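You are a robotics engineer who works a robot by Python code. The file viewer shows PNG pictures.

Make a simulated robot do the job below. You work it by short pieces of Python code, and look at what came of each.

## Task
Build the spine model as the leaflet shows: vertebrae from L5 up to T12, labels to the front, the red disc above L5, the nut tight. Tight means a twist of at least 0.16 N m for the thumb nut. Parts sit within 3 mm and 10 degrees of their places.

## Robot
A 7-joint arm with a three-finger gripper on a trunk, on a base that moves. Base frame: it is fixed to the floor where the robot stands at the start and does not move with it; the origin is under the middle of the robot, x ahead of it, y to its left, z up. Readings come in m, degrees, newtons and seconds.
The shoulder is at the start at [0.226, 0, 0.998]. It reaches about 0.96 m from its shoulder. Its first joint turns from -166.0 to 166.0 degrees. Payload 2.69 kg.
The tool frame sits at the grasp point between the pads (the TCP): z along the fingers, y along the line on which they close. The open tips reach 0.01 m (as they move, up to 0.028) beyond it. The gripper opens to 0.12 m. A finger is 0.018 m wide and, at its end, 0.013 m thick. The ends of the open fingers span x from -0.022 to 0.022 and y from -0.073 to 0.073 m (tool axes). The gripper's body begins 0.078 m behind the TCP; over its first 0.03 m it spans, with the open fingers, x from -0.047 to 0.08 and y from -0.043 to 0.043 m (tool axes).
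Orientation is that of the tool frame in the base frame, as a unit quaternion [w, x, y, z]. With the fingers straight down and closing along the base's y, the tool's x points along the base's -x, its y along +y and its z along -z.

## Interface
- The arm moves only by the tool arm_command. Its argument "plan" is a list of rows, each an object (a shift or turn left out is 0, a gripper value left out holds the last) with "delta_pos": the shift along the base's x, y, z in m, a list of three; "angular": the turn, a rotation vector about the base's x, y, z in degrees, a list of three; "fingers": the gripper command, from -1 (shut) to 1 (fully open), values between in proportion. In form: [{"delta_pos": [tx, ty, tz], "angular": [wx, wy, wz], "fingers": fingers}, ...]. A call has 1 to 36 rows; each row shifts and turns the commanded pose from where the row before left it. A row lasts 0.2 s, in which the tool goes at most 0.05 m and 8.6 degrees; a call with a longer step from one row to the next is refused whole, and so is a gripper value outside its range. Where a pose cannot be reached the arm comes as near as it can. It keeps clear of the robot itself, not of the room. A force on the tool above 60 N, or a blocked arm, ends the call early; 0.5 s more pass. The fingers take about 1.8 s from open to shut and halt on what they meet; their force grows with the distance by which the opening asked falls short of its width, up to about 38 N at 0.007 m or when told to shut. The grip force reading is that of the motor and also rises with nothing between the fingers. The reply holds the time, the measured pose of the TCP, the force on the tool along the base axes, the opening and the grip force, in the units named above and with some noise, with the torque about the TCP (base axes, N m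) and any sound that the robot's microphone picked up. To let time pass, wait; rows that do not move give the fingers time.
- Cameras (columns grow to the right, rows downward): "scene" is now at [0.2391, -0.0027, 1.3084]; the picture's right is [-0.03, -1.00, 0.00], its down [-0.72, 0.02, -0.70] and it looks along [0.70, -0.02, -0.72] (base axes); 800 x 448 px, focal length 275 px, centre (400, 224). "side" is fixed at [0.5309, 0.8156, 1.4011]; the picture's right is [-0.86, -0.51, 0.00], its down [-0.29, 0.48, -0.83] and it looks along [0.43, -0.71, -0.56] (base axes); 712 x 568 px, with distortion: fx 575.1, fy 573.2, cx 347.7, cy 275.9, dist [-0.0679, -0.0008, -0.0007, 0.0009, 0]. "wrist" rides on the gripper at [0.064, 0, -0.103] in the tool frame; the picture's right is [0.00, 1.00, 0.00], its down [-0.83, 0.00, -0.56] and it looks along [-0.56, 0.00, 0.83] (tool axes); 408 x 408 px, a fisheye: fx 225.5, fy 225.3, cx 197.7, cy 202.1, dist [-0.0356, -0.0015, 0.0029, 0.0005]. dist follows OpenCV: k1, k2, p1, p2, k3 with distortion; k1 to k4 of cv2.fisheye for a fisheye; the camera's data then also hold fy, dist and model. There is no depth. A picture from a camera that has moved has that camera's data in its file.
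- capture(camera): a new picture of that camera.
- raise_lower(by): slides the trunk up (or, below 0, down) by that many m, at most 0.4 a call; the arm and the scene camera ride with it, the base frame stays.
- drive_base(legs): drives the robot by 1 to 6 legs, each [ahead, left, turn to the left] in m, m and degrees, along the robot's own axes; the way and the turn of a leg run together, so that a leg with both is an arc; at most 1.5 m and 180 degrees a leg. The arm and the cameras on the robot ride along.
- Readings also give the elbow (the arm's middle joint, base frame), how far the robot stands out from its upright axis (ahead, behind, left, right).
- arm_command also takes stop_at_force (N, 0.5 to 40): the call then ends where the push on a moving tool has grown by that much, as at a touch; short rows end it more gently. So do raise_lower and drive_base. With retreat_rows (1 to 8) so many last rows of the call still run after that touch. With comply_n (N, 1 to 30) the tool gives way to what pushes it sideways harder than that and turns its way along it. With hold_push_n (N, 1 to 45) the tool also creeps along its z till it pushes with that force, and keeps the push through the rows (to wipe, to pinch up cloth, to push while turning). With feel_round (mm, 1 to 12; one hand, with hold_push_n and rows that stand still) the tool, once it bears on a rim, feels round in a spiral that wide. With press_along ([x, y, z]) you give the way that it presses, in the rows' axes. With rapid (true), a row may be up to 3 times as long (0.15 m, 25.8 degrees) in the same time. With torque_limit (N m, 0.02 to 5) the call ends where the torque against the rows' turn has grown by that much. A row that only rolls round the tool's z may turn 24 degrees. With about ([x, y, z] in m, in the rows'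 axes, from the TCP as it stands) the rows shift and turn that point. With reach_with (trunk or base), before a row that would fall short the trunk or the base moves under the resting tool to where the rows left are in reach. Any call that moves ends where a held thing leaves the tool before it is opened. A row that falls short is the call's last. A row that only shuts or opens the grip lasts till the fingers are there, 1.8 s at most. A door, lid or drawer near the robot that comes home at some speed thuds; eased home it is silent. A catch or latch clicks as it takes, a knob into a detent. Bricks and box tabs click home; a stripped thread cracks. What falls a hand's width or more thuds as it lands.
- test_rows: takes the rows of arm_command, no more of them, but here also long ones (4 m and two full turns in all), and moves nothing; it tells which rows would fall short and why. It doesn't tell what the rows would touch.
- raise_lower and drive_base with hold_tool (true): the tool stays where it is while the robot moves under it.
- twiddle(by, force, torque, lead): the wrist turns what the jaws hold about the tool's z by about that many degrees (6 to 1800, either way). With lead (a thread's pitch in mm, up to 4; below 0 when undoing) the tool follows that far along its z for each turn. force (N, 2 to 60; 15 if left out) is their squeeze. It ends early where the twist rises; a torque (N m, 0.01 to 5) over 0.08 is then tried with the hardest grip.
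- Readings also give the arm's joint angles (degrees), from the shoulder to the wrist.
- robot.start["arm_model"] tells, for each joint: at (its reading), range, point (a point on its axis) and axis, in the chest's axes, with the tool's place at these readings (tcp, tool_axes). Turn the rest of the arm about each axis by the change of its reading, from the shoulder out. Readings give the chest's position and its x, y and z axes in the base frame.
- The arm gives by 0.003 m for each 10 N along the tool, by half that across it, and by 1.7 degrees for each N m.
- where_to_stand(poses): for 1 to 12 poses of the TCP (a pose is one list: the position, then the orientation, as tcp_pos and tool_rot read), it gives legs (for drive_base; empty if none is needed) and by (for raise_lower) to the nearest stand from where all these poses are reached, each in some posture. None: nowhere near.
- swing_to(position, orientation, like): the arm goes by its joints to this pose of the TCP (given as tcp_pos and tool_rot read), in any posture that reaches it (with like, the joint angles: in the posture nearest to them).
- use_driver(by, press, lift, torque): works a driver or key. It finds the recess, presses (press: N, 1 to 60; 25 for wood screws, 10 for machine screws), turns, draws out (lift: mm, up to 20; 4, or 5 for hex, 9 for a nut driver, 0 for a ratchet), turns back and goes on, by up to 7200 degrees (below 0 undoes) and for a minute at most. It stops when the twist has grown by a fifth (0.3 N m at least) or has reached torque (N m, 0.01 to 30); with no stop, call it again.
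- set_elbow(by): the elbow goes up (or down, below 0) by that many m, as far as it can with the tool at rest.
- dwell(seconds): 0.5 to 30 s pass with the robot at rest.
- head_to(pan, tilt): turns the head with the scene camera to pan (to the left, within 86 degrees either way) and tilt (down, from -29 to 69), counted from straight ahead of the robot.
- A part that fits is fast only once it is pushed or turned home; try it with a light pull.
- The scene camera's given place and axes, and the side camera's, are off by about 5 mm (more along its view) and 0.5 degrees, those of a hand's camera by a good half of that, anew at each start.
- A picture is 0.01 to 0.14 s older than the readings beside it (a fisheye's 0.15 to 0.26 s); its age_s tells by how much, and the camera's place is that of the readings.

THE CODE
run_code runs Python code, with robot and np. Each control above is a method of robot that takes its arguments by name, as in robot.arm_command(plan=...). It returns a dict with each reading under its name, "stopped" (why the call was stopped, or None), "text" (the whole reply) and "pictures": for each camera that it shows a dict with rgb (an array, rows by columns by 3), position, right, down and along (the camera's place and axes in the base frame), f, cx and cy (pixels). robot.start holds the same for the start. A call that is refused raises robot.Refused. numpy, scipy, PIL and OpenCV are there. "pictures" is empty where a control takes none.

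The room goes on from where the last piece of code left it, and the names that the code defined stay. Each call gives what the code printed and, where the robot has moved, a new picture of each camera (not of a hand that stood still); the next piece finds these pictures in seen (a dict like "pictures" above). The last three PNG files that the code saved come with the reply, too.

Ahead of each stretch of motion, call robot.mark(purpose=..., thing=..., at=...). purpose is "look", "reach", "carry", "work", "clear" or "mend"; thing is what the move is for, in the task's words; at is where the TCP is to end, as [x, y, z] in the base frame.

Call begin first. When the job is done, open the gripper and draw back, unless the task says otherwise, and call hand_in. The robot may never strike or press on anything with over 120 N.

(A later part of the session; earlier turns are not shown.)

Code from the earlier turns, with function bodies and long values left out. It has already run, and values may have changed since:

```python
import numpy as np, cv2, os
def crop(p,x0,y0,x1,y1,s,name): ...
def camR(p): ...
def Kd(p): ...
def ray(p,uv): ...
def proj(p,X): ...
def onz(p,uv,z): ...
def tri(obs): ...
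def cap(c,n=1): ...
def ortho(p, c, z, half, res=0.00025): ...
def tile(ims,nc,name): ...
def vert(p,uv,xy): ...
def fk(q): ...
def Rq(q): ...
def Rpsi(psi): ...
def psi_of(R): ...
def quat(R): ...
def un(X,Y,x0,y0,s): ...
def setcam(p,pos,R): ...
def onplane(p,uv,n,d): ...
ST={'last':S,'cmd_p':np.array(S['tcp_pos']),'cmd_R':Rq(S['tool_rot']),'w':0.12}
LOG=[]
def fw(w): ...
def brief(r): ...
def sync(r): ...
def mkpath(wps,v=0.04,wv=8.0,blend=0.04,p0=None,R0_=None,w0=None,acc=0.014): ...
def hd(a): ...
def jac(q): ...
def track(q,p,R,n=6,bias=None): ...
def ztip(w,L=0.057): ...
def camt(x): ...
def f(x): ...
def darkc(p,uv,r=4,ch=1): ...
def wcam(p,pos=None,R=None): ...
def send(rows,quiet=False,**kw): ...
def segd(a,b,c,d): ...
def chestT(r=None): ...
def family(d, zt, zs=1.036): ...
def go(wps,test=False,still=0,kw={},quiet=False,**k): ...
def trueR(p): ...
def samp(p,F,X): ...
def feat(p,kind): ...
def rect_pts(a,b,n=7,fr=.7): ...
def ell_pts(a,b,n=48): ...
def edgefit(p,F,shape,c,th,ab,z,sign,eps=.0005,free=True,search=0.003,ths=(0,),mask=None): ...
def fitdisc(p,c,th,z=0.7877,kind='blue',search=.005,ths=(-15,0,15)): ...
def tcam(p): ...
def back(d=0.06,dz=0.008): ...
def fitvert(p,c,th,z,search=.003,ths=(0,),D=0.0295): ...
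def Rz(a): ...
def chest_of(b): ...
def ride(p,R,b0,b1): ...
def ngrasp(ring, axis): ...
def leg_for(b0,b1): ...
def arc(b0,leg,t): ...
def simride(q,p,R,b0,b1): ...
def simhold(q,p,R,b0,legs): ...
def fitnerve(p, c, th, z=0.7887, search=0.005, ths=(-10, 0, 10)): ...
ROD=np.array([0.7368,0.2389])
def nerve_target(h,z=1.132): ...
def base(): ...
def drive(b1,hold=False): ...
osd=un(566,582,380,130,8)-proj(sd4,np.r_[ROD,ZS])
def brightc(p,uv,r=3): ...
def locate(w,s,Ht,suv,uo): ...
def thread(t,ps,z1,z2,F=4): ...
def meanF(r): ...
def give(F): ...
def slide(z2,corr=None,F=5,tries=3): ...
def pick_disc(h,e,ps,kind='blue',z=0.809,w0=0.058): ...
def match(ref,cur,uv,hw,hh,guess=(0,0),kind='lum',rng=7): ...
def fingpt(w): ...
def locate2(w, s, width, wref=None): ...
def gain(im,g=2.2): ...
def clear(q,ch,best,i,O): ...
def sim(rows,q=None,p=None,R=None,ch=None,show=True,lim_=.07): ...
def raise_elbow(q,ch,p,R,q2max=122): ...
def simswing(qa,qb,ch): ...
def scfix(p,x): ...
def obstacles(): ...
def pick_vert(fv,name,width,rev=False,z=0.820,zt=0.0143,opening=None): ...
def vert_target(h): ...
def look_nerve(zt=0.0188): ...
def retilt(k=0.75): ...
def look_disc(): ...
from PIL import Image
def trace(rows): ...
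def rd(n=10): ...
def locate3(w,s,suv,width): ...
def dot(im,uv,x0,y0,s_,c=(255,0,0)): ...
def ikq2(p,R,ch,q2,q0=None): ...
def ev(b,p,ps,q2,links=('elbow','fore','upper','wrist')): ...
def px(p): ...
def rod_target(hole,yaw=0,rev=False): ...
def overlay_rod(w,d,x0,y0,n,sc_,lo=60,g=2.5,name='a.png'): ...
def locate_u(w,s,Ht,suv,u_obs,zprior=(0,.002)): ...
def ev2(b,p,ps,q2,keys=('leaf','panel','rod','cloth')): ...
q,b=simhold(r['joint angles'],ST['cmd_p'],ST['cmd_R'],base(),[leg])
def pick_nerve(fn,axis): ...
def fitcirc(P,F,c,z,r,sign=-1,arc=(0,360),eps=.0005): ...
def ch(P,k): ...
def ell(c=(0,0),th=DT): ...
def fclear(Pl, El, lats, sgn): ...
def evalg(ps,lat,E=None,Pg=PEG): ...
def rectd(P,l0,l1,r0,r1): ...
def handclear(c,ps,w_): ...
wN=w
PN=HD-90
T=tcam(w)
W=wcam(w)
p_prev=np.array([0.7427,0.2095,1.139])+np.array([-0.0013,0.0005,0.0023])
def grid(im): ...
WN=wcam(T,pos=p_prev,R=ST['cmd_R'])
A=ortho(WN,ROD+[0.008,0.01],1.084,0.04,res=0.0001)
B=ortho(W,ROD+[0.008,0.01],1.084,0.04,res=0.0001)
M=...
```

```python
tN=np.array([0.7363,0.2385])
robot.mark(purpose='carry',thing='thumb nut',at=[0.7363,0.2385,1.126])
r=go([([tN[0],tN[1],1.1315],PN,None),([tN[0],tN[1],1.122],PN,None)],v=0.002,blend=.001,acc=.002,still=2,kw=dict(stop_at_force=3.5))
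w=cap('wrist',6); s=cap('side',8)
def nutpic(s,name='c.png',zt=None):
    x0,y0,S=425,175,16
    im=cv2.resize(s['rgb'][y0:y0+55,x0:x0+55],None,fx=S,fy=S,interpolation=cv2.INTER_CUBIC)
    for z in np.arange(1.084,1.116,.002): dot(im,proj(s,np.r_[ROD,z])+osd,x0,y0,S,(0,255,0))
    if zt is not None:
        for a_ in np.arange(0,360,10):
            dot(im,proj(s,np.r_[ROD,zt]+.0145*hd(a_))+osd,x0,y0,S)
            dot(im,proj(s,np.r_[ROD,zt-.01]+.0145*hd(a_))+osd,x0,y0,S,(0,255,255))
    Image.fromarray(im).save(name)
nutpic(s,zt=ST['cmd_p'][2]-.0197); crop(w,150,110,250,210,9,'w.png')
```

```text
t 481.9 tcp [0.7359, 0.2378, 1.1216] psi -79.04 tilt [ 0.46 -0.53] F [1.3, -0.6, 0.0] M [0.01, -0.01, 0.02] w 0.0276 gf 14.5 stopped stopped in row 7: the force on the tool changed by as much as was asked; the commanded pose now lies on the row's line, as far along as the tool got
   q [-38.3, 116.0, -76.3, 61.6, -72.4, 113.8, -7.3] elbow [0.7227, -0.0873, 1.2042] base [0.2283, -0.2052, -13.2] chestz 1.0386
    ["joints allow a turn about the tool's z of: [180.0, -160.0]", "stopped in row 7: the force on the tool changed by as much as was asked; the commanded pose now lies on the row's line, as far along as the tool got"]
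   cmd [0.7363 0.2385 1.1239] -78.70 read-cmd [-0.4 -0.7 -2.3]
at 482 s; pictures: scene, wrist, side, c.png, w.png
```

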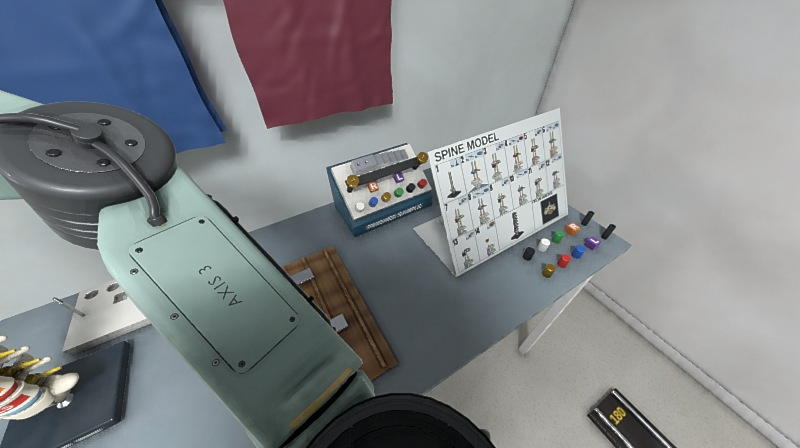

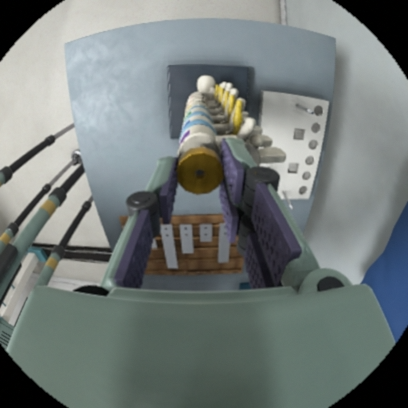

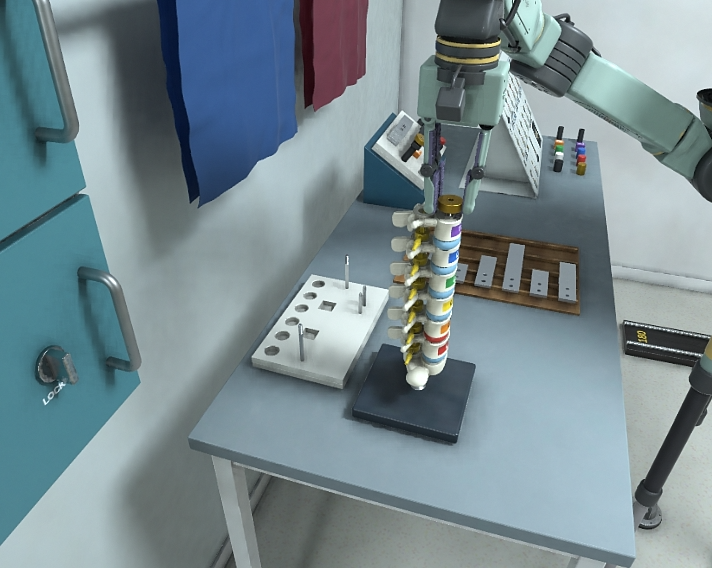

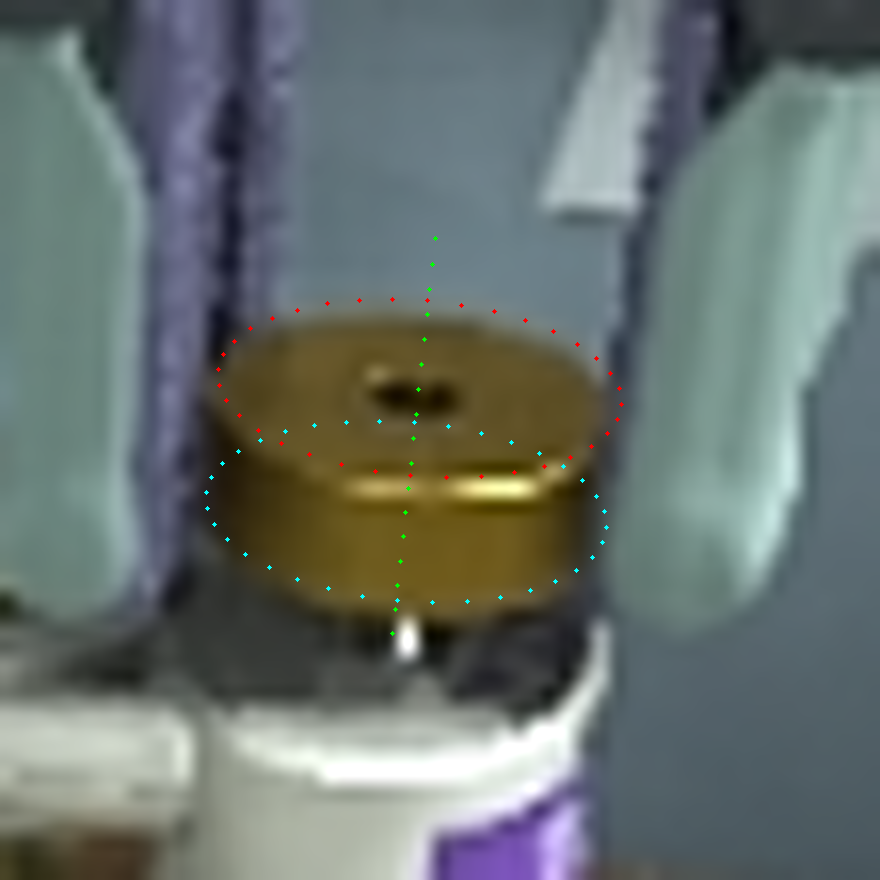

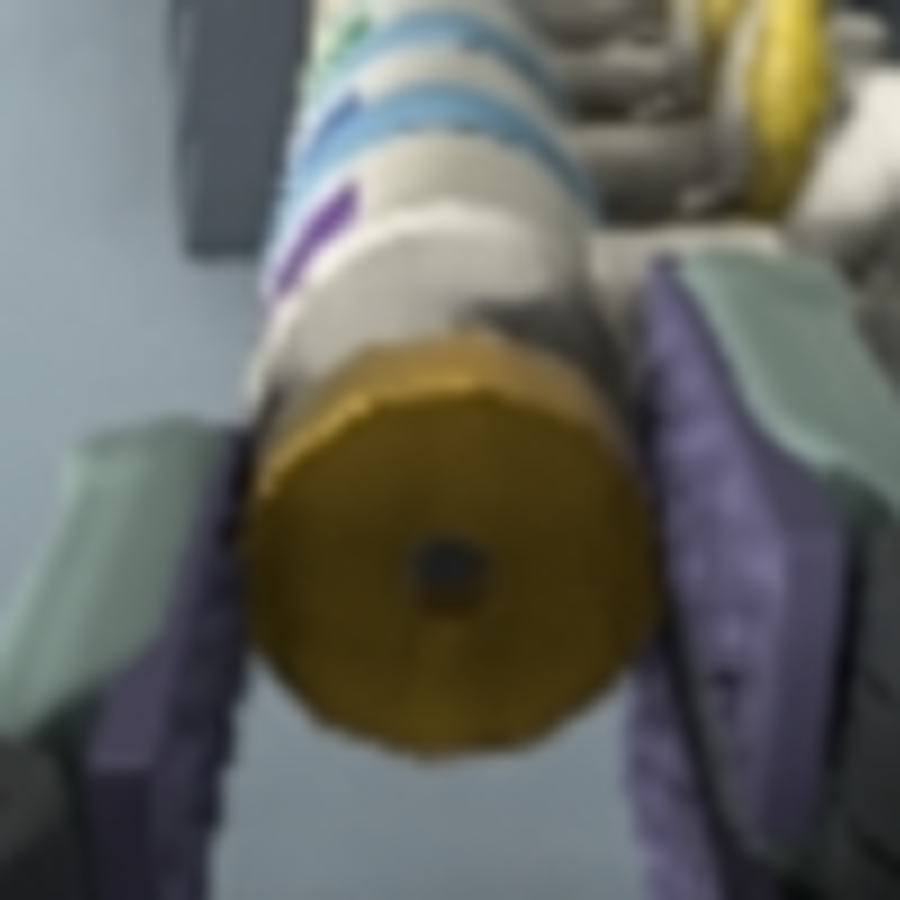

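```python
s_0,w_0=s,w; r_0=ST['last']
robot.mark(purpose='work',thing='thumb nut',at=[0.7363,0.2385,1.114])
r=robot.twiddle(by=720,lead=1.0,force=15)
print(r['text'])
brief(r)
w=cap('wrist',6); s=cap('side',8)
nutpic(s,zt=1.1032); crop(w,130,90,270,230,7,'w.png')
```

```text
time: 541.3
tcp_pos: [0.7365, 0.2405, 1.1291]
tool_rot: [0.005, 0.497, 0.868, 0.001]
wrist_force: [0.4, 0.4, -0.3]
mean force: [-0.11, 0.01, -0.23]
moment: [-0.02, 0.02, 0.0]
width: 0.0003
gripper_force: 31.2
joint angles: [-39.3, 116.3, -75.5, 60.0, -73.2, 114.9, -27.2]
elbow: [0.7214, -0.0807, 1.2053]
trunk travel left (down, up): [-0.615, -0.002]
robot x, y, heading: [0.2283, -0.2052, -13.2]
stands out: [0.52, 0.306, 0.618, 0.306]
chest position: [0.35, -0.2325, 1.0375]
chest axes: [[0.974, -0.2264, 0.0], [0.2264, 0.974, 0.0], [0.0, 0.0, 1.0]]
head pan, tilt: [-4.9, 44.9]
fingers rolled: 700.0
strokes: 5
stopped: the grip shut on nothing
t 541.3 tcp [0.7365, 0.2405, 1.1291] psi -59.59 tilt [ 0.55 -0.19] F [0.4, 0.4, -0.3] M [-0.02, 0.02, 0.0] w 0.0003 gf 31.2 stopped the grip shut on nothing
   q [-39.3, 116.3, -75.5, 60.0, -73.2, 114.9, -27.2] elbow [0.7214, -0.0807, 1.2053] base [0.2283, -0.2052, -13.2] chestz 1.0375
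    ['mean force: [-0.11, 0.01, -0.23]', 'fingers rolled: 700.0', 'strokes: 5', 'stopped: the grip shut on nothing']
at 541 s; pictures: scene, wrist, side, c.png, w.png
```

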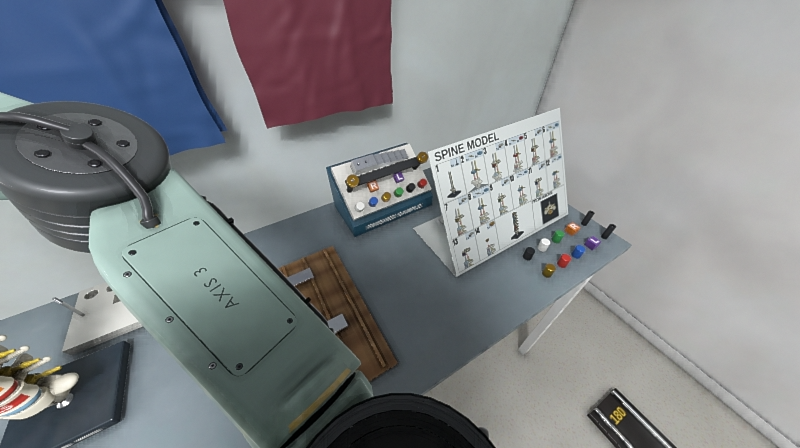

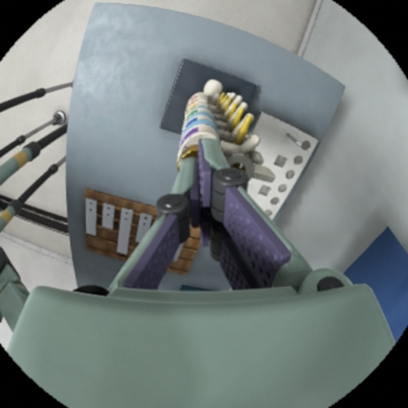

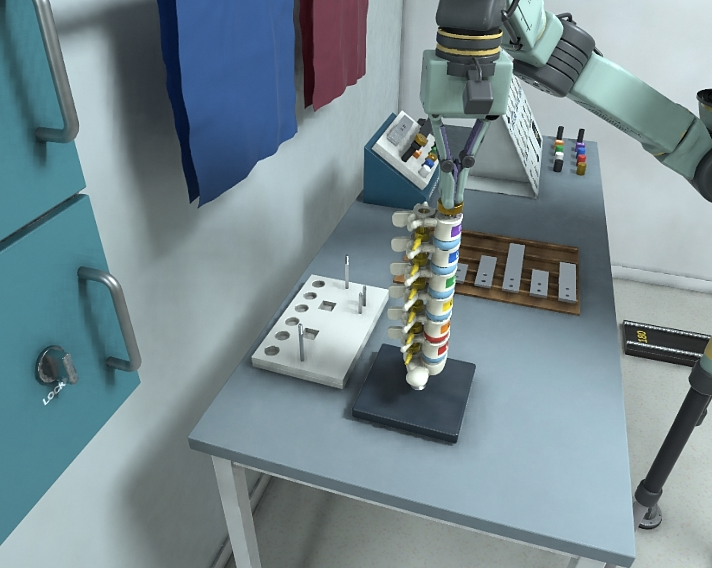

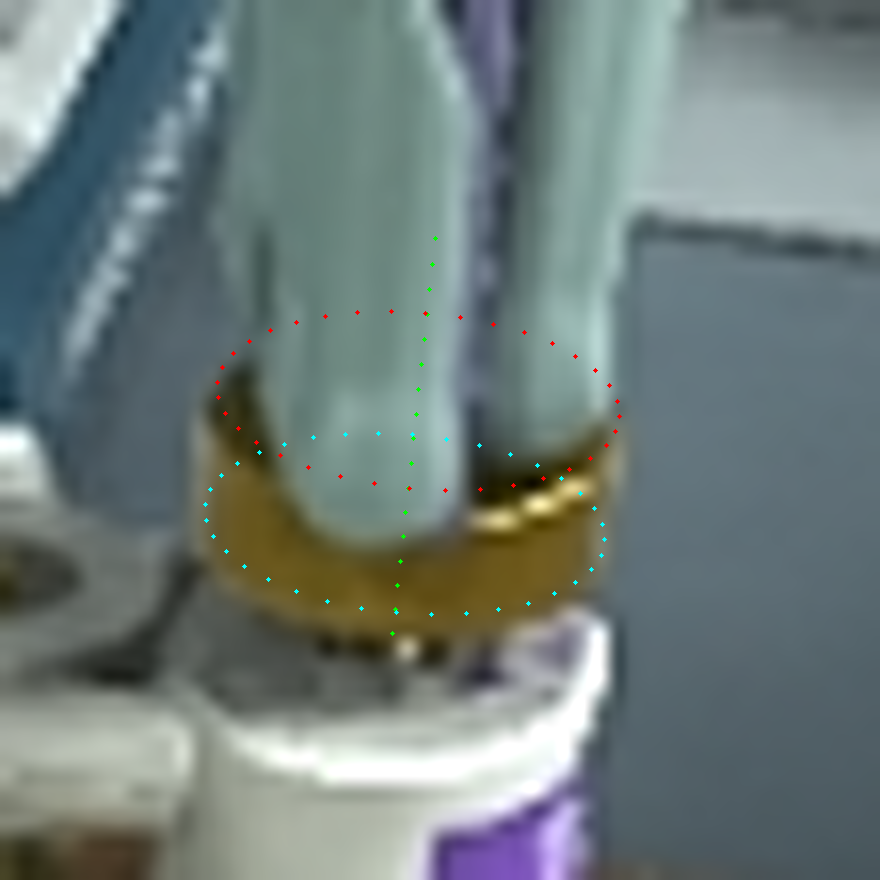

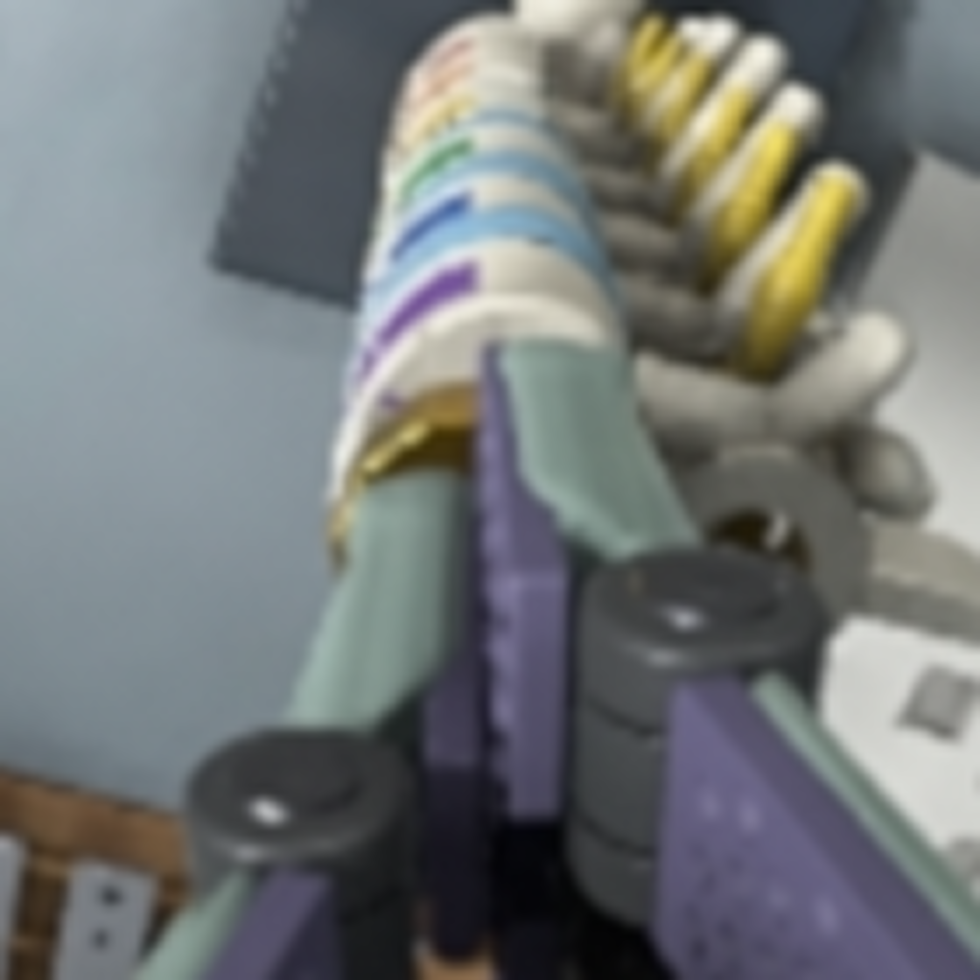

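```python
ST['last']=r; ST['cmd_p']=np.array([0.7363,0.2385,1.1314]); ST['cmd_R']=Rpsi(-59.25); ST['w']=0.0
w=cap('wrist',10); s=cap('side',12); W=wcam(w)
WN=wcam(T,pos=p_prev,R=Rpsi(-78.7))
A=ortho(WN,ROD+[0.008,0.01],1.084,0.04,res=0.0001); B=ortho(W,ROD+[0.008,0.01],1.084,0.04,res=0.0001)
tile([grid(A),grid(B)],2,'a.png')
g=lambda p:cv2.cvtColor(p['rgb'],cv2.COLOR_RGB2GRAY)
M=np.stack([g(s_0),g(s),g(s)],-1); crop(M,340,170,500,450,4,'b.png')
nutpic(s,zt=1.1013)
```

```text
at 541 s; pictures: a.png, b.png, c.png
```

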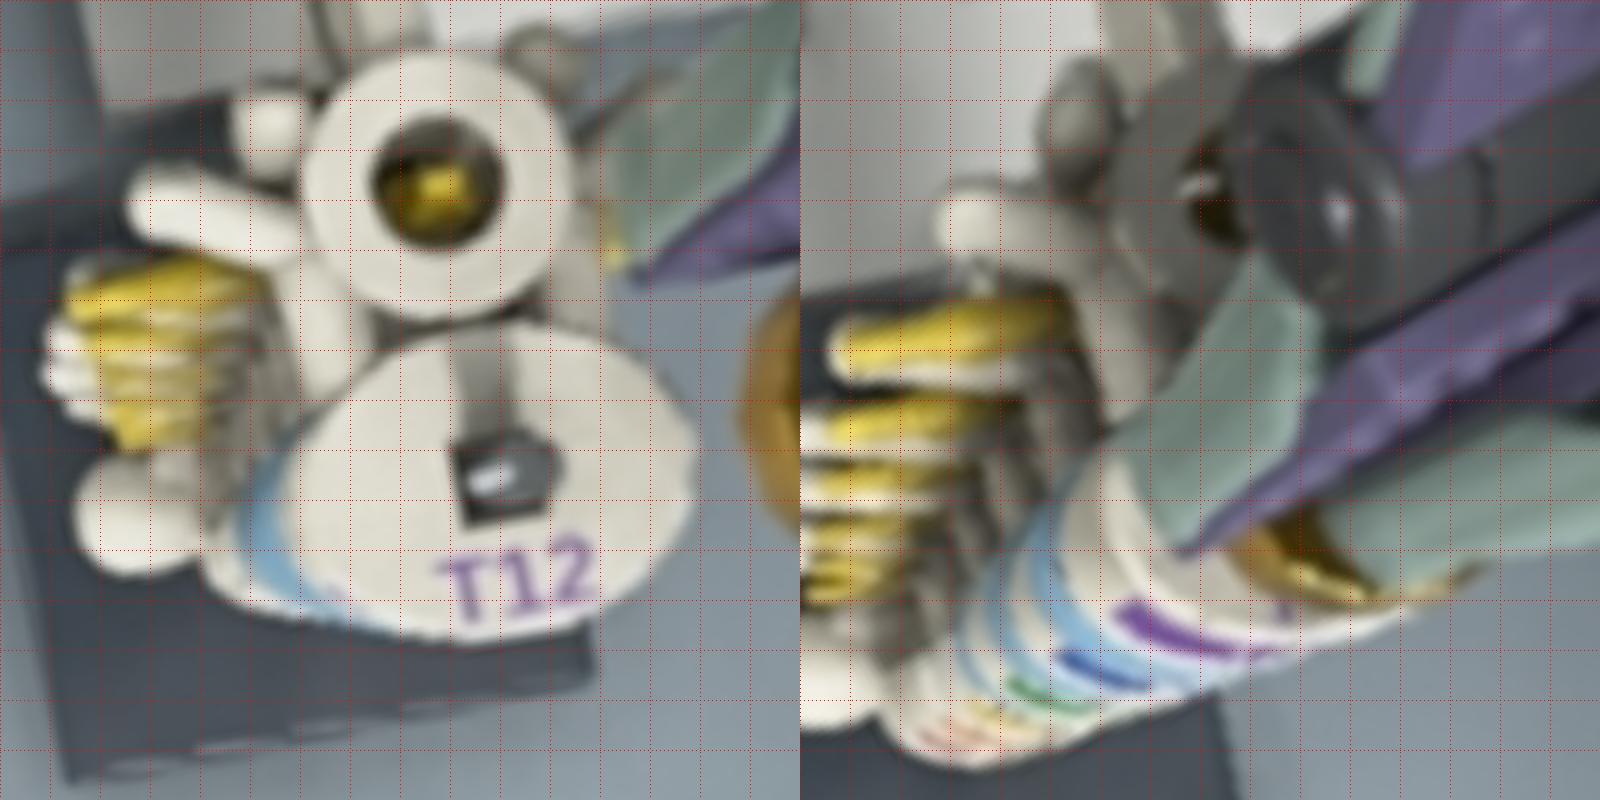

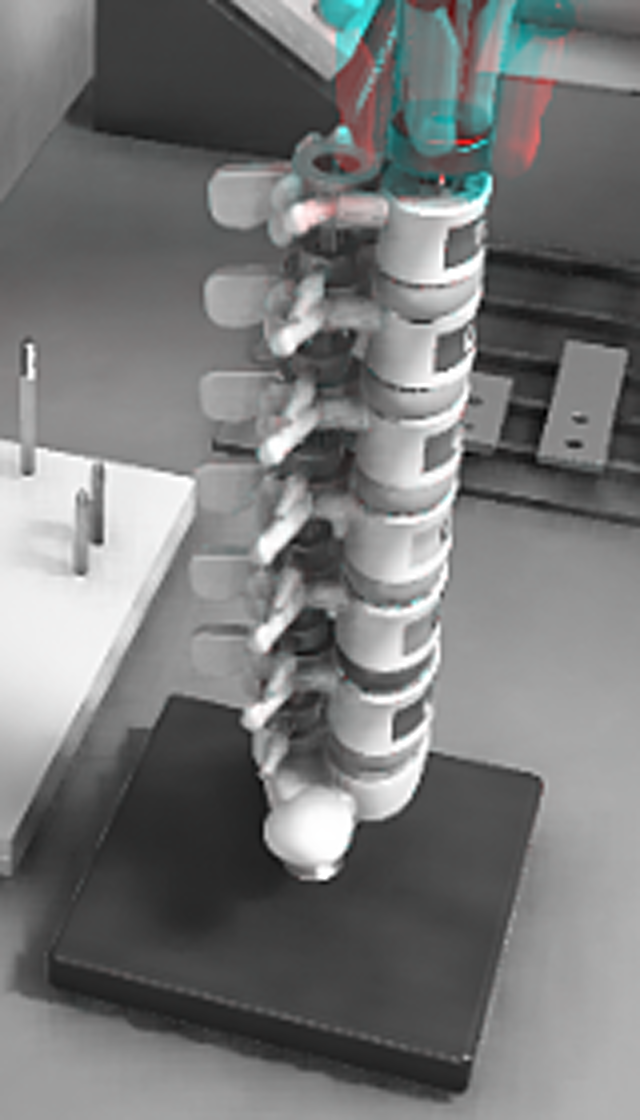

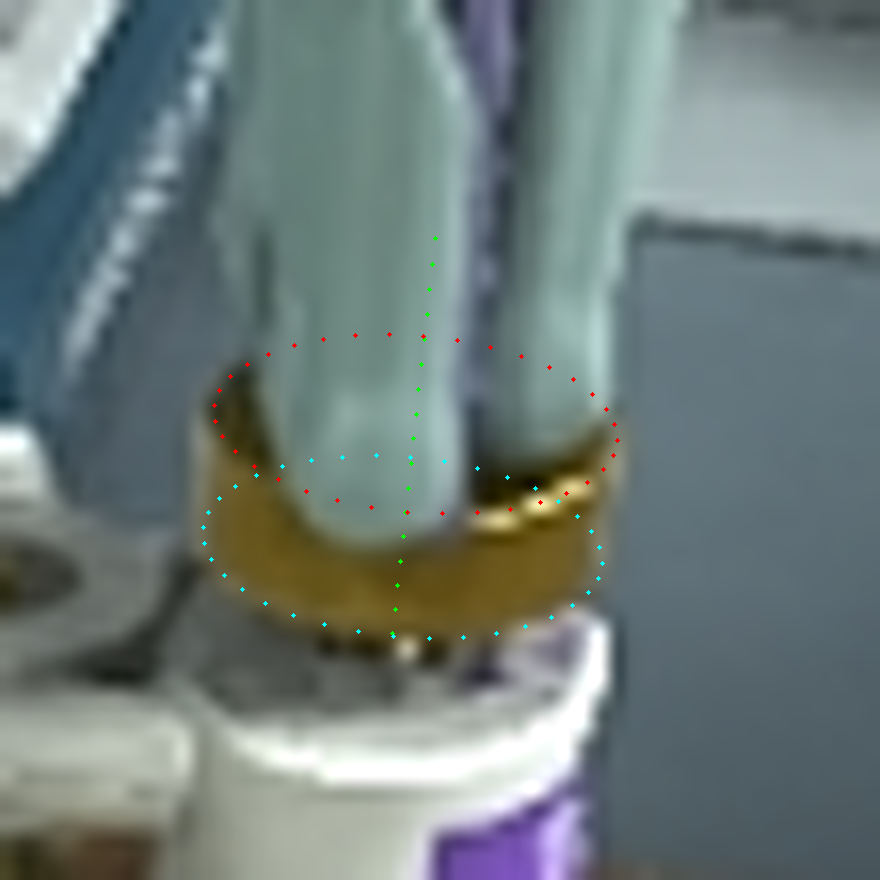

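```python
am=robot.start['arm_model']; print(am['joints'][-1] if 'joints' in am else am)
def roll(deg,dz=0.,step=23.5,ramp=True):
    # deg>0: clockwise from above
    a=abs(deg); prof=[]
    n=1
    while True:
        k=np.arange(1,n+1); pr=np.minimum(np.minimum(k,n+1-k)*(0.5 if ramp else 1),1.)*step
        if pr.sum()>=a: break
        n+=1
    pr=pr/pr.sum()
    return [dict(angular=[0,0,float(-deg*f)],**({'delta_pos':[0,0,float(dz*f)]} if dz else {})) for f in pr]
print(robot.test_rows(plan=roll(-120)+roll(300))['text'])
print(robot.test_rows(plan=roll(-135)+roll(325))['text'])
```

```text
{'at': [5.98, 112.74, -59.57, 117.47, -54.93, 103.63, -57.92], 'range': [[-164.0, 164.0], [-66.0, 124.0], [-147.0, 147.0], [2.0, 147.0], [-164.0, 164.0], [-115.0, 115.0], [-172.0, 172.0]], 'point': [[0.1, 0.0, 0.1], [0.1, 0.0, 0.0], [0.1991, -0.0104, 0.0418], [0.4265, -0.0036, 0.1557], [0.3941, 0.1025, 0.2026], [0.2677, 0.304, 0.2604], [0.2677, 0.3041, 0.1904]], 'axis': [[0.0, 0.0, -1.0], [-0.1043, -0.9945, 0.0], [0.9172, -0.0962, 0.3866], [-0.3843, -0.469, 0.7952], [-0.5161, 0.8233, 0.2362], [-0.8473, -0.5311, -0.0002], [-0.0001, 0.0006, -1.0]], 'slides': [False, False, False, False, False, False, False], 'tcp': [0.2677, 0.3042, 0.025], 'tool_axes': [[-1.0, 0.0, 0.0001], [0.0, 1.0, 0.0006], [-0.0001, 0.0006, -1.0]]}
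every row is in reach
every row is in reach
at 541 s; pictures: scene, wrist, side
```

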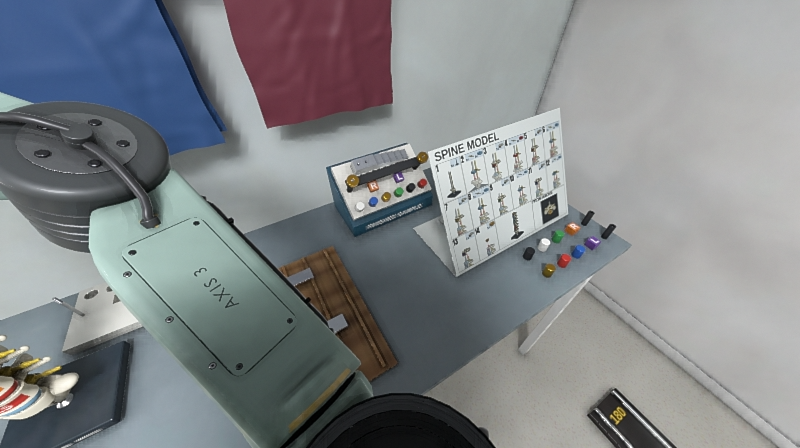

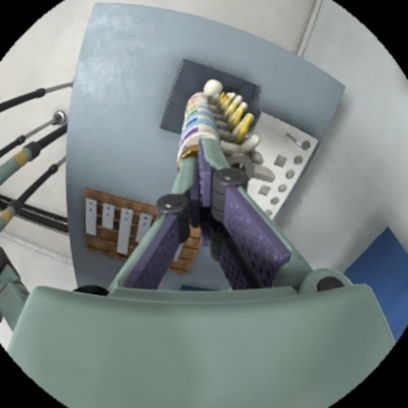

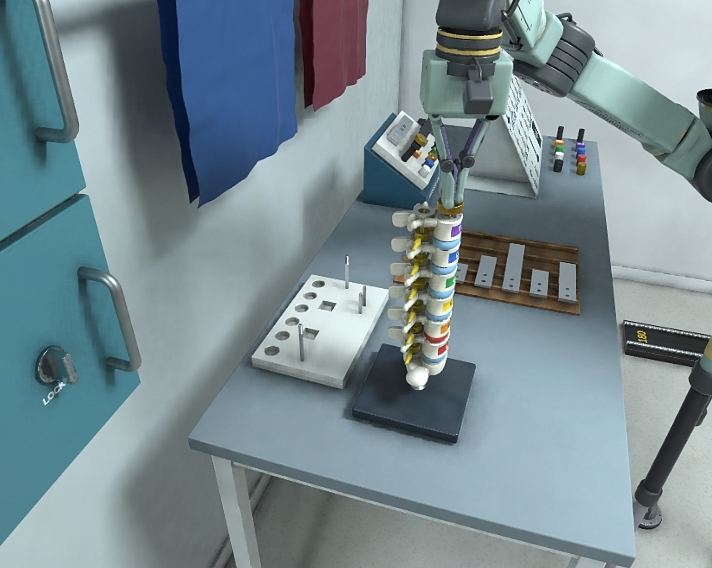

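```python
robot.mark(purpose='mend',thing='thumb nut',at=[0.7363,0.2372,1.121])
rows=roll(-120)
for x in rows: x['fingers']=fw(0.038)
dd=np.array([0,-0.0013,1.1212-1.1314])
rows+=[dict(delta_pos=[float(v) for v in dd*f]) for f in (.3,.45,.25)]+[{'delta_pos':[0,0,0]}]*2
r=send(rows)
ST['cmd_p'][1]+=0.0013
w=cap('wrist',10); s=cap('side',12); W=wcam(w)
nutpic(s,zt=1.1013)
im=lambda p:cv2.resize(p['rgb'][125:215,155:245],None,fx=9,fy=9,interpolation=cv2.INTER_CUBIC)
tile([grid(im(w_0)),grid(im(w))],2,'a.png')
```

```text
t 543.8 tcp [0.7366, 0.2389, 1.1183] psi 60.41 tilt [-0.19  0.55] F [0.0, -0.5, -0.5] M [0.0, 0.0, 0.02] w 0.0381 gf 0.1 stopped None
   q [-37.8, 114.2, -73.3, 62.8, -74.2, 114.2, -145.8] elbow [0.7273, -0.0884, 1.1942] base [0.2283, -0.2052, -13.2] chestz 1.0371
    ['mean force: [0.16, 0.26, 0.26]', "joints allow a turn about the tool's z of: [320.0, -20.0]"]
   cmd [0.7363 0.2372 1.1212] 60.75 read-cmd [ 0.3  1.7 -2.9]
at 544 s; pictures: scene, wrist, side, c.png, a.png
```

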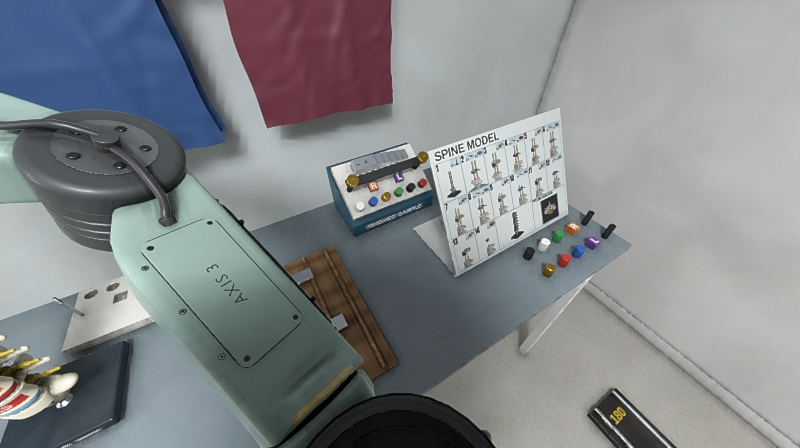

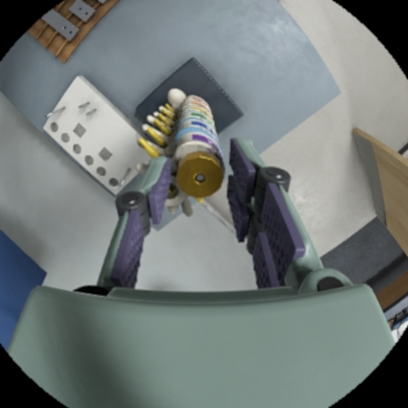

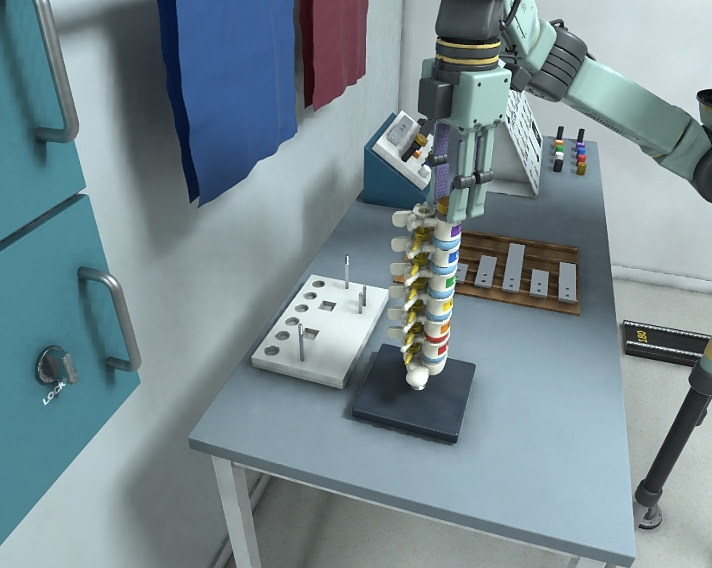

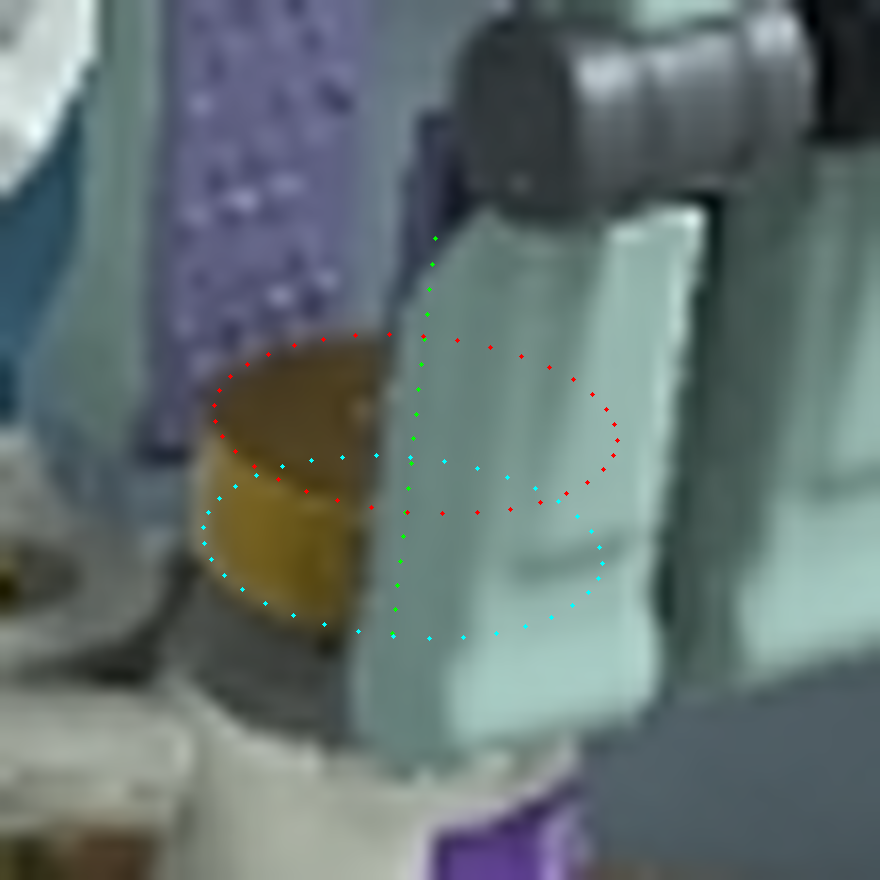

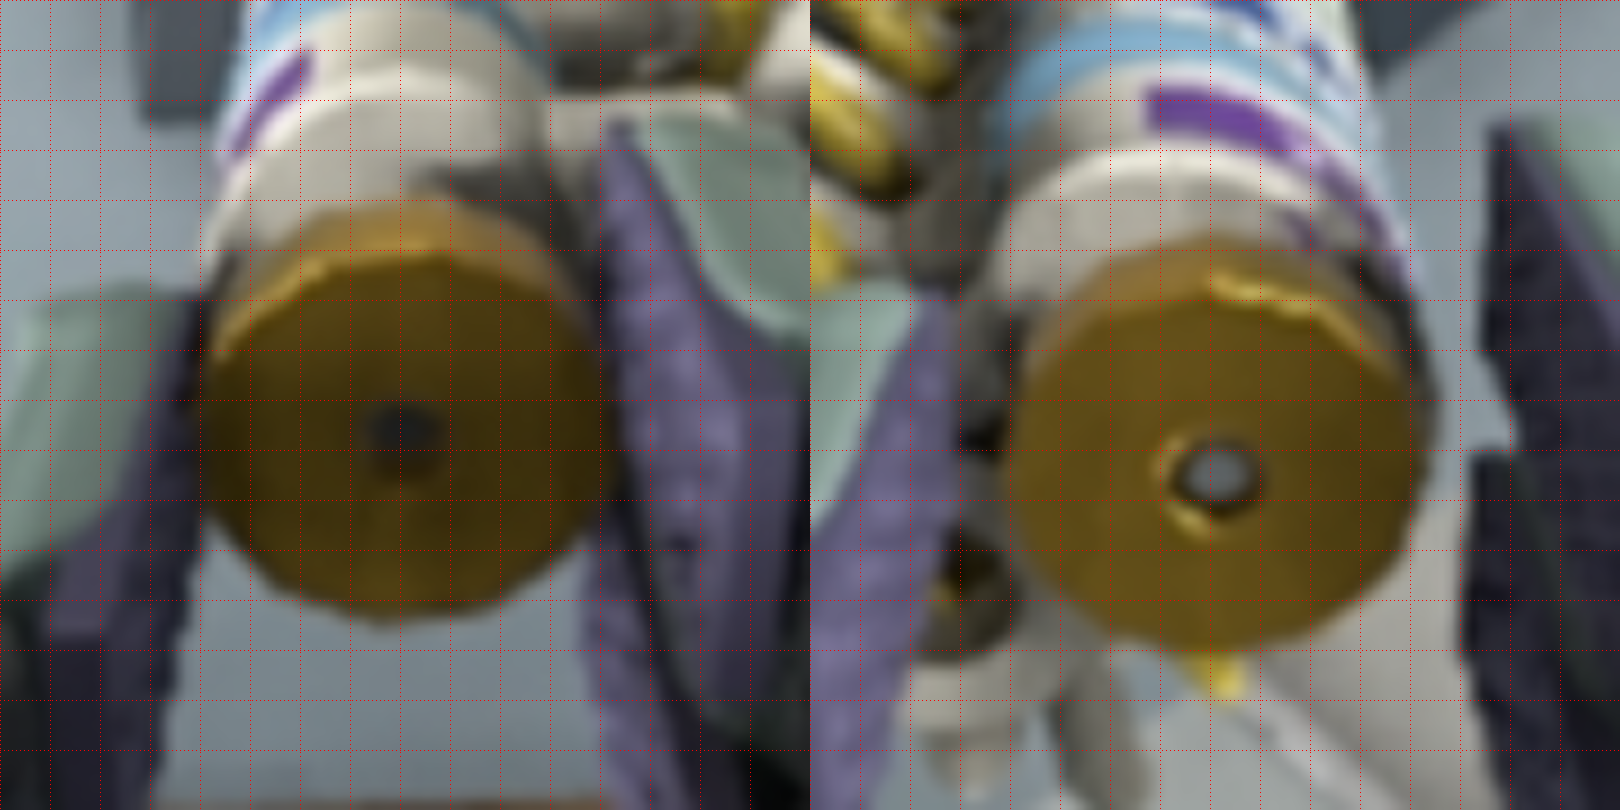

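```python
def nut_tool(p,zt,uv):
    q=tcam(p); v=ray(q,uv); t=(zt-q['position'][2])/v[2]; return (q['position']+t*v)*1000
def fitnut(p,zt,c0=(0,0)):
    q=tcam(p); f=p['rgbf']; F=(f[...,0]-f[...,2])/(f.sum(-1)+30)*255
    return fitcirc(q,F,c0,zt,.0142,sign=-1,arc=(95,265))
print(fitnut(w_0,.0197),fitnut(w,.0193,(-.002,0)))
for p,zt,uv in((w_0,.0197,(155+406.5/9-.5,125+440.5/9-.5)),(w,.0193,(155+408.5/9-.5,125+477.5/9-.5))): print(nut_tool(p,zt,uv))
def orthoT(p,z,half=.02,res=.00005):
    q=tcam(p); return ortho(q,(0,0),z,half,res)
tile([grid(gain(orthoT(w_0,.0197),1.8)),grid(gain(orthoT(w,.0193),1.5))],2,'a.png')
# reading minus command against the hand's turn, over the log
Aq=[];bq=[]
for (r1,p1,R1),(r2,p2,R2) in zip(LOG[:-1],LOG[1:]):
    e=(np.array(r2['tcp_pos'])-p2)-(np.array(r1['tcp_pos'])-p1)
    if np.abs(e).max()<.006 and not r2['stopped'] and np.abs(R2-R1).max()>.3:
        Aq.append((R2-R1)[:2,:2]); bq.append(e[:2])
Aq=np.vstack(Aq); bq=np.hstack(bq); b,*_=np.linalg.lstsq(Aq,bq,rcond=None); print(len(bq)//2,b*1000,np.std(bq)*1000,np.std(bq-Aq@b)*1000)
for r_,p_,R_ in LOG[-14:]:
    Rr=Rq(r_['tool_rot']); print(r_['time'],round(psi_of(R_)),np.round(np.degrees(Rr[2,:2]),2),np.round(np.degrees(Rr[:2,2]),2),np.round((np.array(r_['tcp_pos'])-p_)*1000,1))
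```

```text
(array([ 1.03,  0.03, 14.52]), np.float64(38.3)) (array([-2.19, -0.26, 14.15]), np.float64(30.0))
[ 0.5248  0.1023 19.7   ]
[-2.1568  0.248  19.3   ]
Traceback (most recent call last):
  File "code193", line 13, in <module>
    for (r1,p1,R1),(r2,p2,R2) in zip(LOG[:-1],LOG[1:]):
        ^^^^^^^^^^
ValueError: too many values to unpack (expected 3)
at 544 s; pictures: a.png
```

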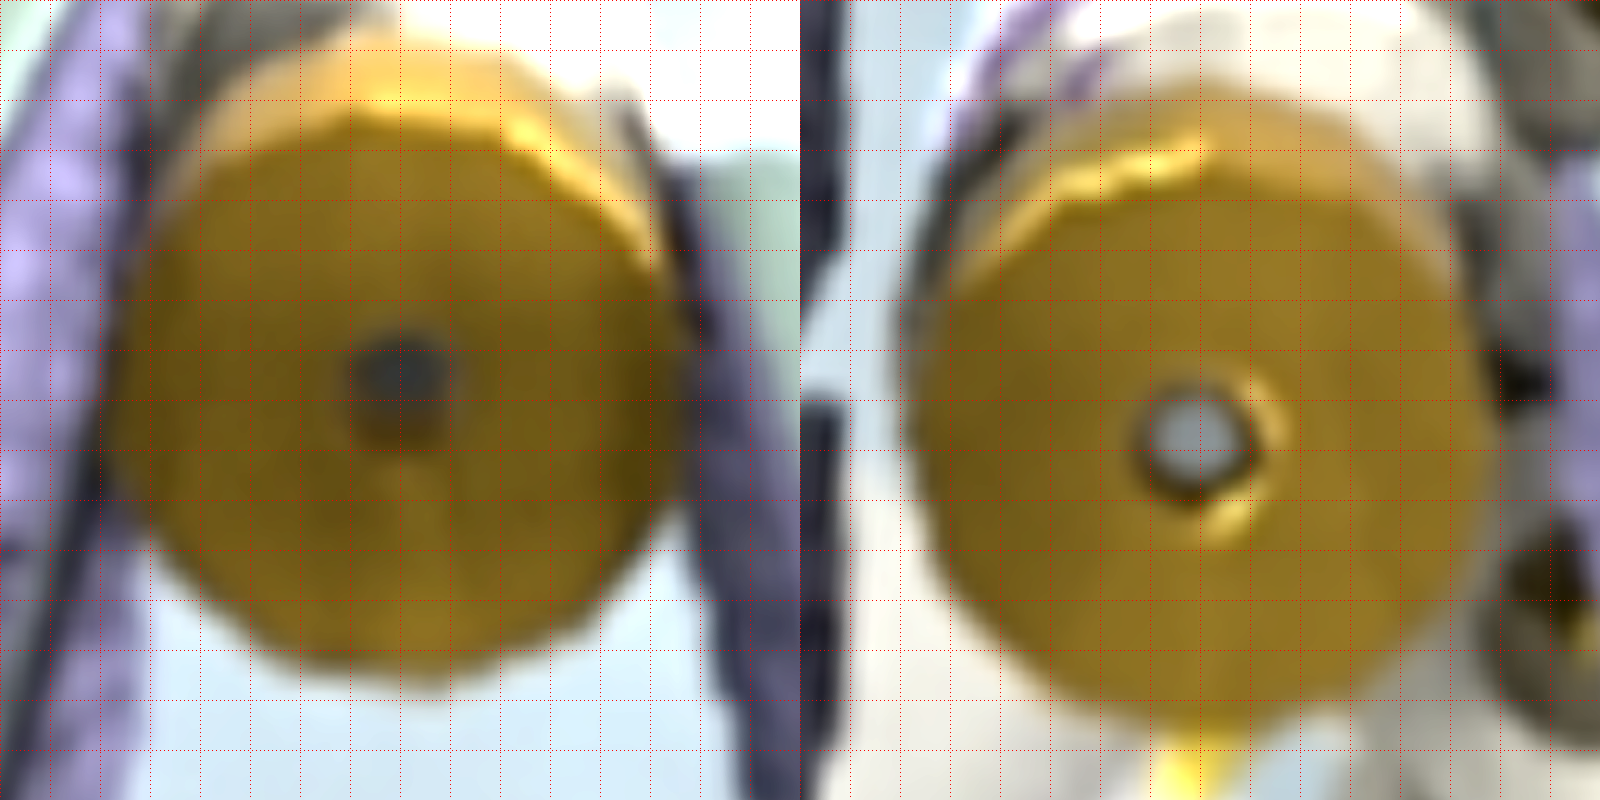

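```python
L3=[l for l in LOG if isinstance(l,tuple) and len(l)==3]
Aq=[];bq=[]
for (r1,p1,R1),(r2,p2,R2) in zip(L3[:-1],L3[1:]):
    e=(np.array(r2['tcp_pos'])-p2)-(np.array(r1['tcp_pos'])-p1)
    if np.abs(e).max()<.006 and not r2['stopped'] and np.abs(R2-R1).max()>.3:
        Aq.append((R2-R1)[:2,:2]); bq.append(e[:2])
Aq=np.vstack(Aq); bq=np.hstack(bq); b,*_=np.linalg.lstsq(Aq,bq,rcond=None); print(len(bq)//2,b*1000,np.std(bq)*1000,np.std(bq-Aq@b)*1000)
for r_,p_,R_ in L3[-30:]:
    Rr=Rq(r_['tool_rot']); print(r_['time'],round(psi_of(R_)),np.round(np.degrees(Rr[2,:2]),2),np.round(np.degrees(Rr[:2,2]),2),np.round((np.array(r_['tcp_pos'])-p_)*1000,1))
```

```text
36 [ 0.0797 -0.1487] 1.068954109052973 1.059479479931779
401.1 49 [-0.25  0.27] [-0.04  0.36] [ 1.   0.  -1.4]
402.4 49 [-0.29  0.37] [-0.08  0.46] [ 0.4 -1.1  2.4]
407.2 -88 [-0.33  0.16] [ 0.17 -0.32] [0.7 0.7 0.3]
409.7 -88 [-0.25  0.24] [ 0.25 -0.24] [-0.2  0.1  2.8]
410.9 -88 [-0.25  0.24] [ 0.25 -0.24] [-0.2  0.1  2.9]
417.2 -43 [-0.17  0.19] [0.26 0.02] [ 0.4 -0.2  2.8]
419.7 -46 [-0.42  0.18] [ 0.42 -0.18] [0.7 0.  0.6]
422.3 -46 [-0.02  0.26] [0.2  0.17] [0.3 0.2 2.2]
424.2 -47 [-0.22  0.35] [0.41 0.07] [-0.7 -0.7  1.5]
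425.8 -47 [-0.22  0.35] [0.41 0.07] [-0.9  0.2  1.5]
429.0 -77 [-0.52  0.27] [ 0.38 -0.45] [-0.5  0.2  0.3]
431.3 -77 [-0.45  0.36] [ 0.45 -0.36] [ 0.3 -0.6 -0.5]
432.4 -75 [-0.45  0.35] [ 0.45 -0.35] [-0.3  0.9  0.1]
433.6 -75 [-0.45  0.35] [ 0.45 -0.35] [-0.3  0.9  0.1]
440.1 11 [-0.48  0.19] [0.43 0.27] [-0.9 -0.4 -0.2]
444.1 12 [-0.48  0.18] [0.43 0.27] [-0.3  0.7 -0.5]
446.0 12 [-0.48  0.18] [0.43 0.27] [-1.6  0.9  5.2]
451.6 -44 [-0.49  0.32] [ 0.57 -0.11] [-0.8 -0.6  3. ]
454.8 -43 [-0.43  0.17] [ 0.43 -0.17] [-0.   0.6  3. ]
456.0 -43 [-0.43  0.17] [ 0.43 -0.17] [-0.1  0.7  3.1]
461.0 -169 [-0.35  0.08] [-0.33 -0.15] [1.7 2.2 1. ]
465.9 -169 [-0.35  0.08] [-0.33 -0.15] [-1.8  0.8  1.1]
467.1 -169 [-0.35  0.08] [-0.33 -0.15] [-1.3  1.1 -1.9]
470.3 -169 [-0.6   0.29] [-0.54 -0.4 ] [ 0.2  2.1 -1.3]
473.2 -169 [-0.59  0.17] [-0.55 -0.28] [-2.2  1.1  0. ]
474.3 -169 [-0.59  0.17] [-0.55 -0.28] [-2.2  1.  -0.1]
478.6 -79 [-0.44  0.36] [ 0.44 -0.36] [-3.1  0.7  0.3]
480.0 -79 [-0.44  0.36] [ 0.44 -0.36] [ 0.1  1.7 -2.3]
481.9 -79 [-0.6   0.35] [ 0.46 -0.53] [-0.4 -0.7 -2.3]
543.8 61 [-0.39  0.44] [-0.19  0.55] [ 0.3  1.7 -2.9]
at 544 s; pictures: none, as the robot has not moved
```

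```python
r_tw=L3[-2][0]
def show(q,c,lab):
    p,R,_=fk(np.array(q,float)); Rc=np.array([[0.974,-0.2264,0],[0.2264,0.974,0],[0,0,1]]).T
    P=np.array([0.35,-0.2322,0])+Rc@p; R=Rc@R
    print(lab,np.round(P*1000,1),'psi %.1f'%psi_of(R),'tilt',np.round(np.degrees(R[:2,2]),2),'in tool',np.round(np.degrees(R[2,:2]),2))
for r_,p_,R_ in L3[-16:]: show(r_['joint angles'],None,r_['time']); print('      read',r_['tcp_pos'],r_['chest position'])
show([-39.3,116.3,-75.5,60.0,-73.2,114.9,-27.2],None,'tw')
```

```text
440.1 [716.2 235.1 102.6] psi 10.7 tilt [0.4  0.27] in tool [-0.45  0.19]
      read [0.716, 0.2349, 1.141] [0.3502, -0.2321, 1.0386]
444.1 [735.3 239.   41. ] psi 11.3 tilt [0.36 0.3 ] in tool [-0.41  0.22]
      read [0.7361, 0.2391, 1.0795] [0.3501, -0.2321, 1.0386]
446.0 [735.2 239.1  45.4] psi 11.3 tilt [0.35 0.24] in tool [-0.39  0.16]
      read [0.7348, 0.2393, 1.0852] [0.3501, -0.232, 1.0387]
451.6 [ 926.2 -380.6 -151.4] psi -44.1 tilt [ 0.53 -0.19] in tool [-0.52  0.23]
      read [0.9272, -0.3816, 0.888] [0.3502, -0.232, 1.0386]
454.8 [ 926.6 -381.7 -218.5] psi -43.7 tilt [ 0.49 -0.15] in tool [-0.46  0.22]
      read [0.9273, -0.3824, 0.821] [0.3502, -0.232, 1.0386]
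456.0 [ 926.6 -381.7 -218.5] psi -43.7 tilt [ 0.49 -0.15] in tool [-0.46  0.22]
      read [0.9272, -0.3823, 0.8211] [0.3502, -0.232, 1.0387]
461.0 [744.5 186.4 111.8] psi -169.5 tilt [-0.47  0.01] in tool [-0.46 -0.09]
      read [0.7457, 0.1869, 1.15] [0.3501, -0.2319, 1.0387]
465.9 [735.  240.5  60.4] psi -169.4 tilt [-0.38 -0.03] in tool [-0.38 -0.04]
      read [0.7354, 0.2402, 1.0996] [0.3501, -0.2321, 1.0387]
467.1 [734.5 240.7  58.6] psi -169.5 tilt [-0.39 -0.13] in tool [-0.41  0.06]
      read [0.7359, 0.2405, 1.0966] [0.3502, -0.232, 1.0387]
470.3 [ 824.6  135.2 -171.4] psi -168.9 tilt [-0.49 -0.38] in tool [-0.55  0.28]
      read [0.8267, 0.1351, 0.8667] [0.3502, -0.232, 1.0383]
473.2 [ 823.2  134.9 -227.5] psi -168.9 tilt [-0.57 -0.27] in tool [-0.61  0.16]
      read [0.8235, 0.1345, 0.8105] [0.3502, -0.232, 1.0383]
474.3 [ 823.2  134.9 -227.5] psi -168.9 tilt [-0.57 -0.27] in tool [-0.61  0.16]
      read [0.8235, 0.1344, 0.8104] [0.3502, -0.232, 1.0383]
478.6 [739.2 210.9 101.5] psi -79.1 tilt [ 0.37 -0.31] in tool [-0.37  0.31]
      read [0.7396, 0.2102, 1.1393] [0.3501, -0.2318, 1.0387]
480.0 [736.  239.   92.6] psi -79.0 tilt [ 0.36 -0.36] in tool [-0.42  0.28]
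      read [0.7371, 0.2406, 1.1307] [0.3502, -0.232, 1.0387]
481.9 [736.2 238.3  82.5] psi -79.1 tilt [ 0.43 -0.46] in tool [-0.53  0.34]
      read [0.7359, 0.2378, 1.1216] [0.3502, -0.232, 1.0386]
543.8 [735.1 238.4  81.5] psi 60.4 tilt [-0.19  0.66] in tool [-0.48  0.49]
      read [0.7366, 0.2389, 1.1183] [0.35, -0.2325, 1.0371]
tw [734.8 239.9  91.4] psi -59.6 tilt [ 0.54 -0.29] in tool [-0.52  0.32]
at 544 s; pictures: none, as the robot has not moved
```

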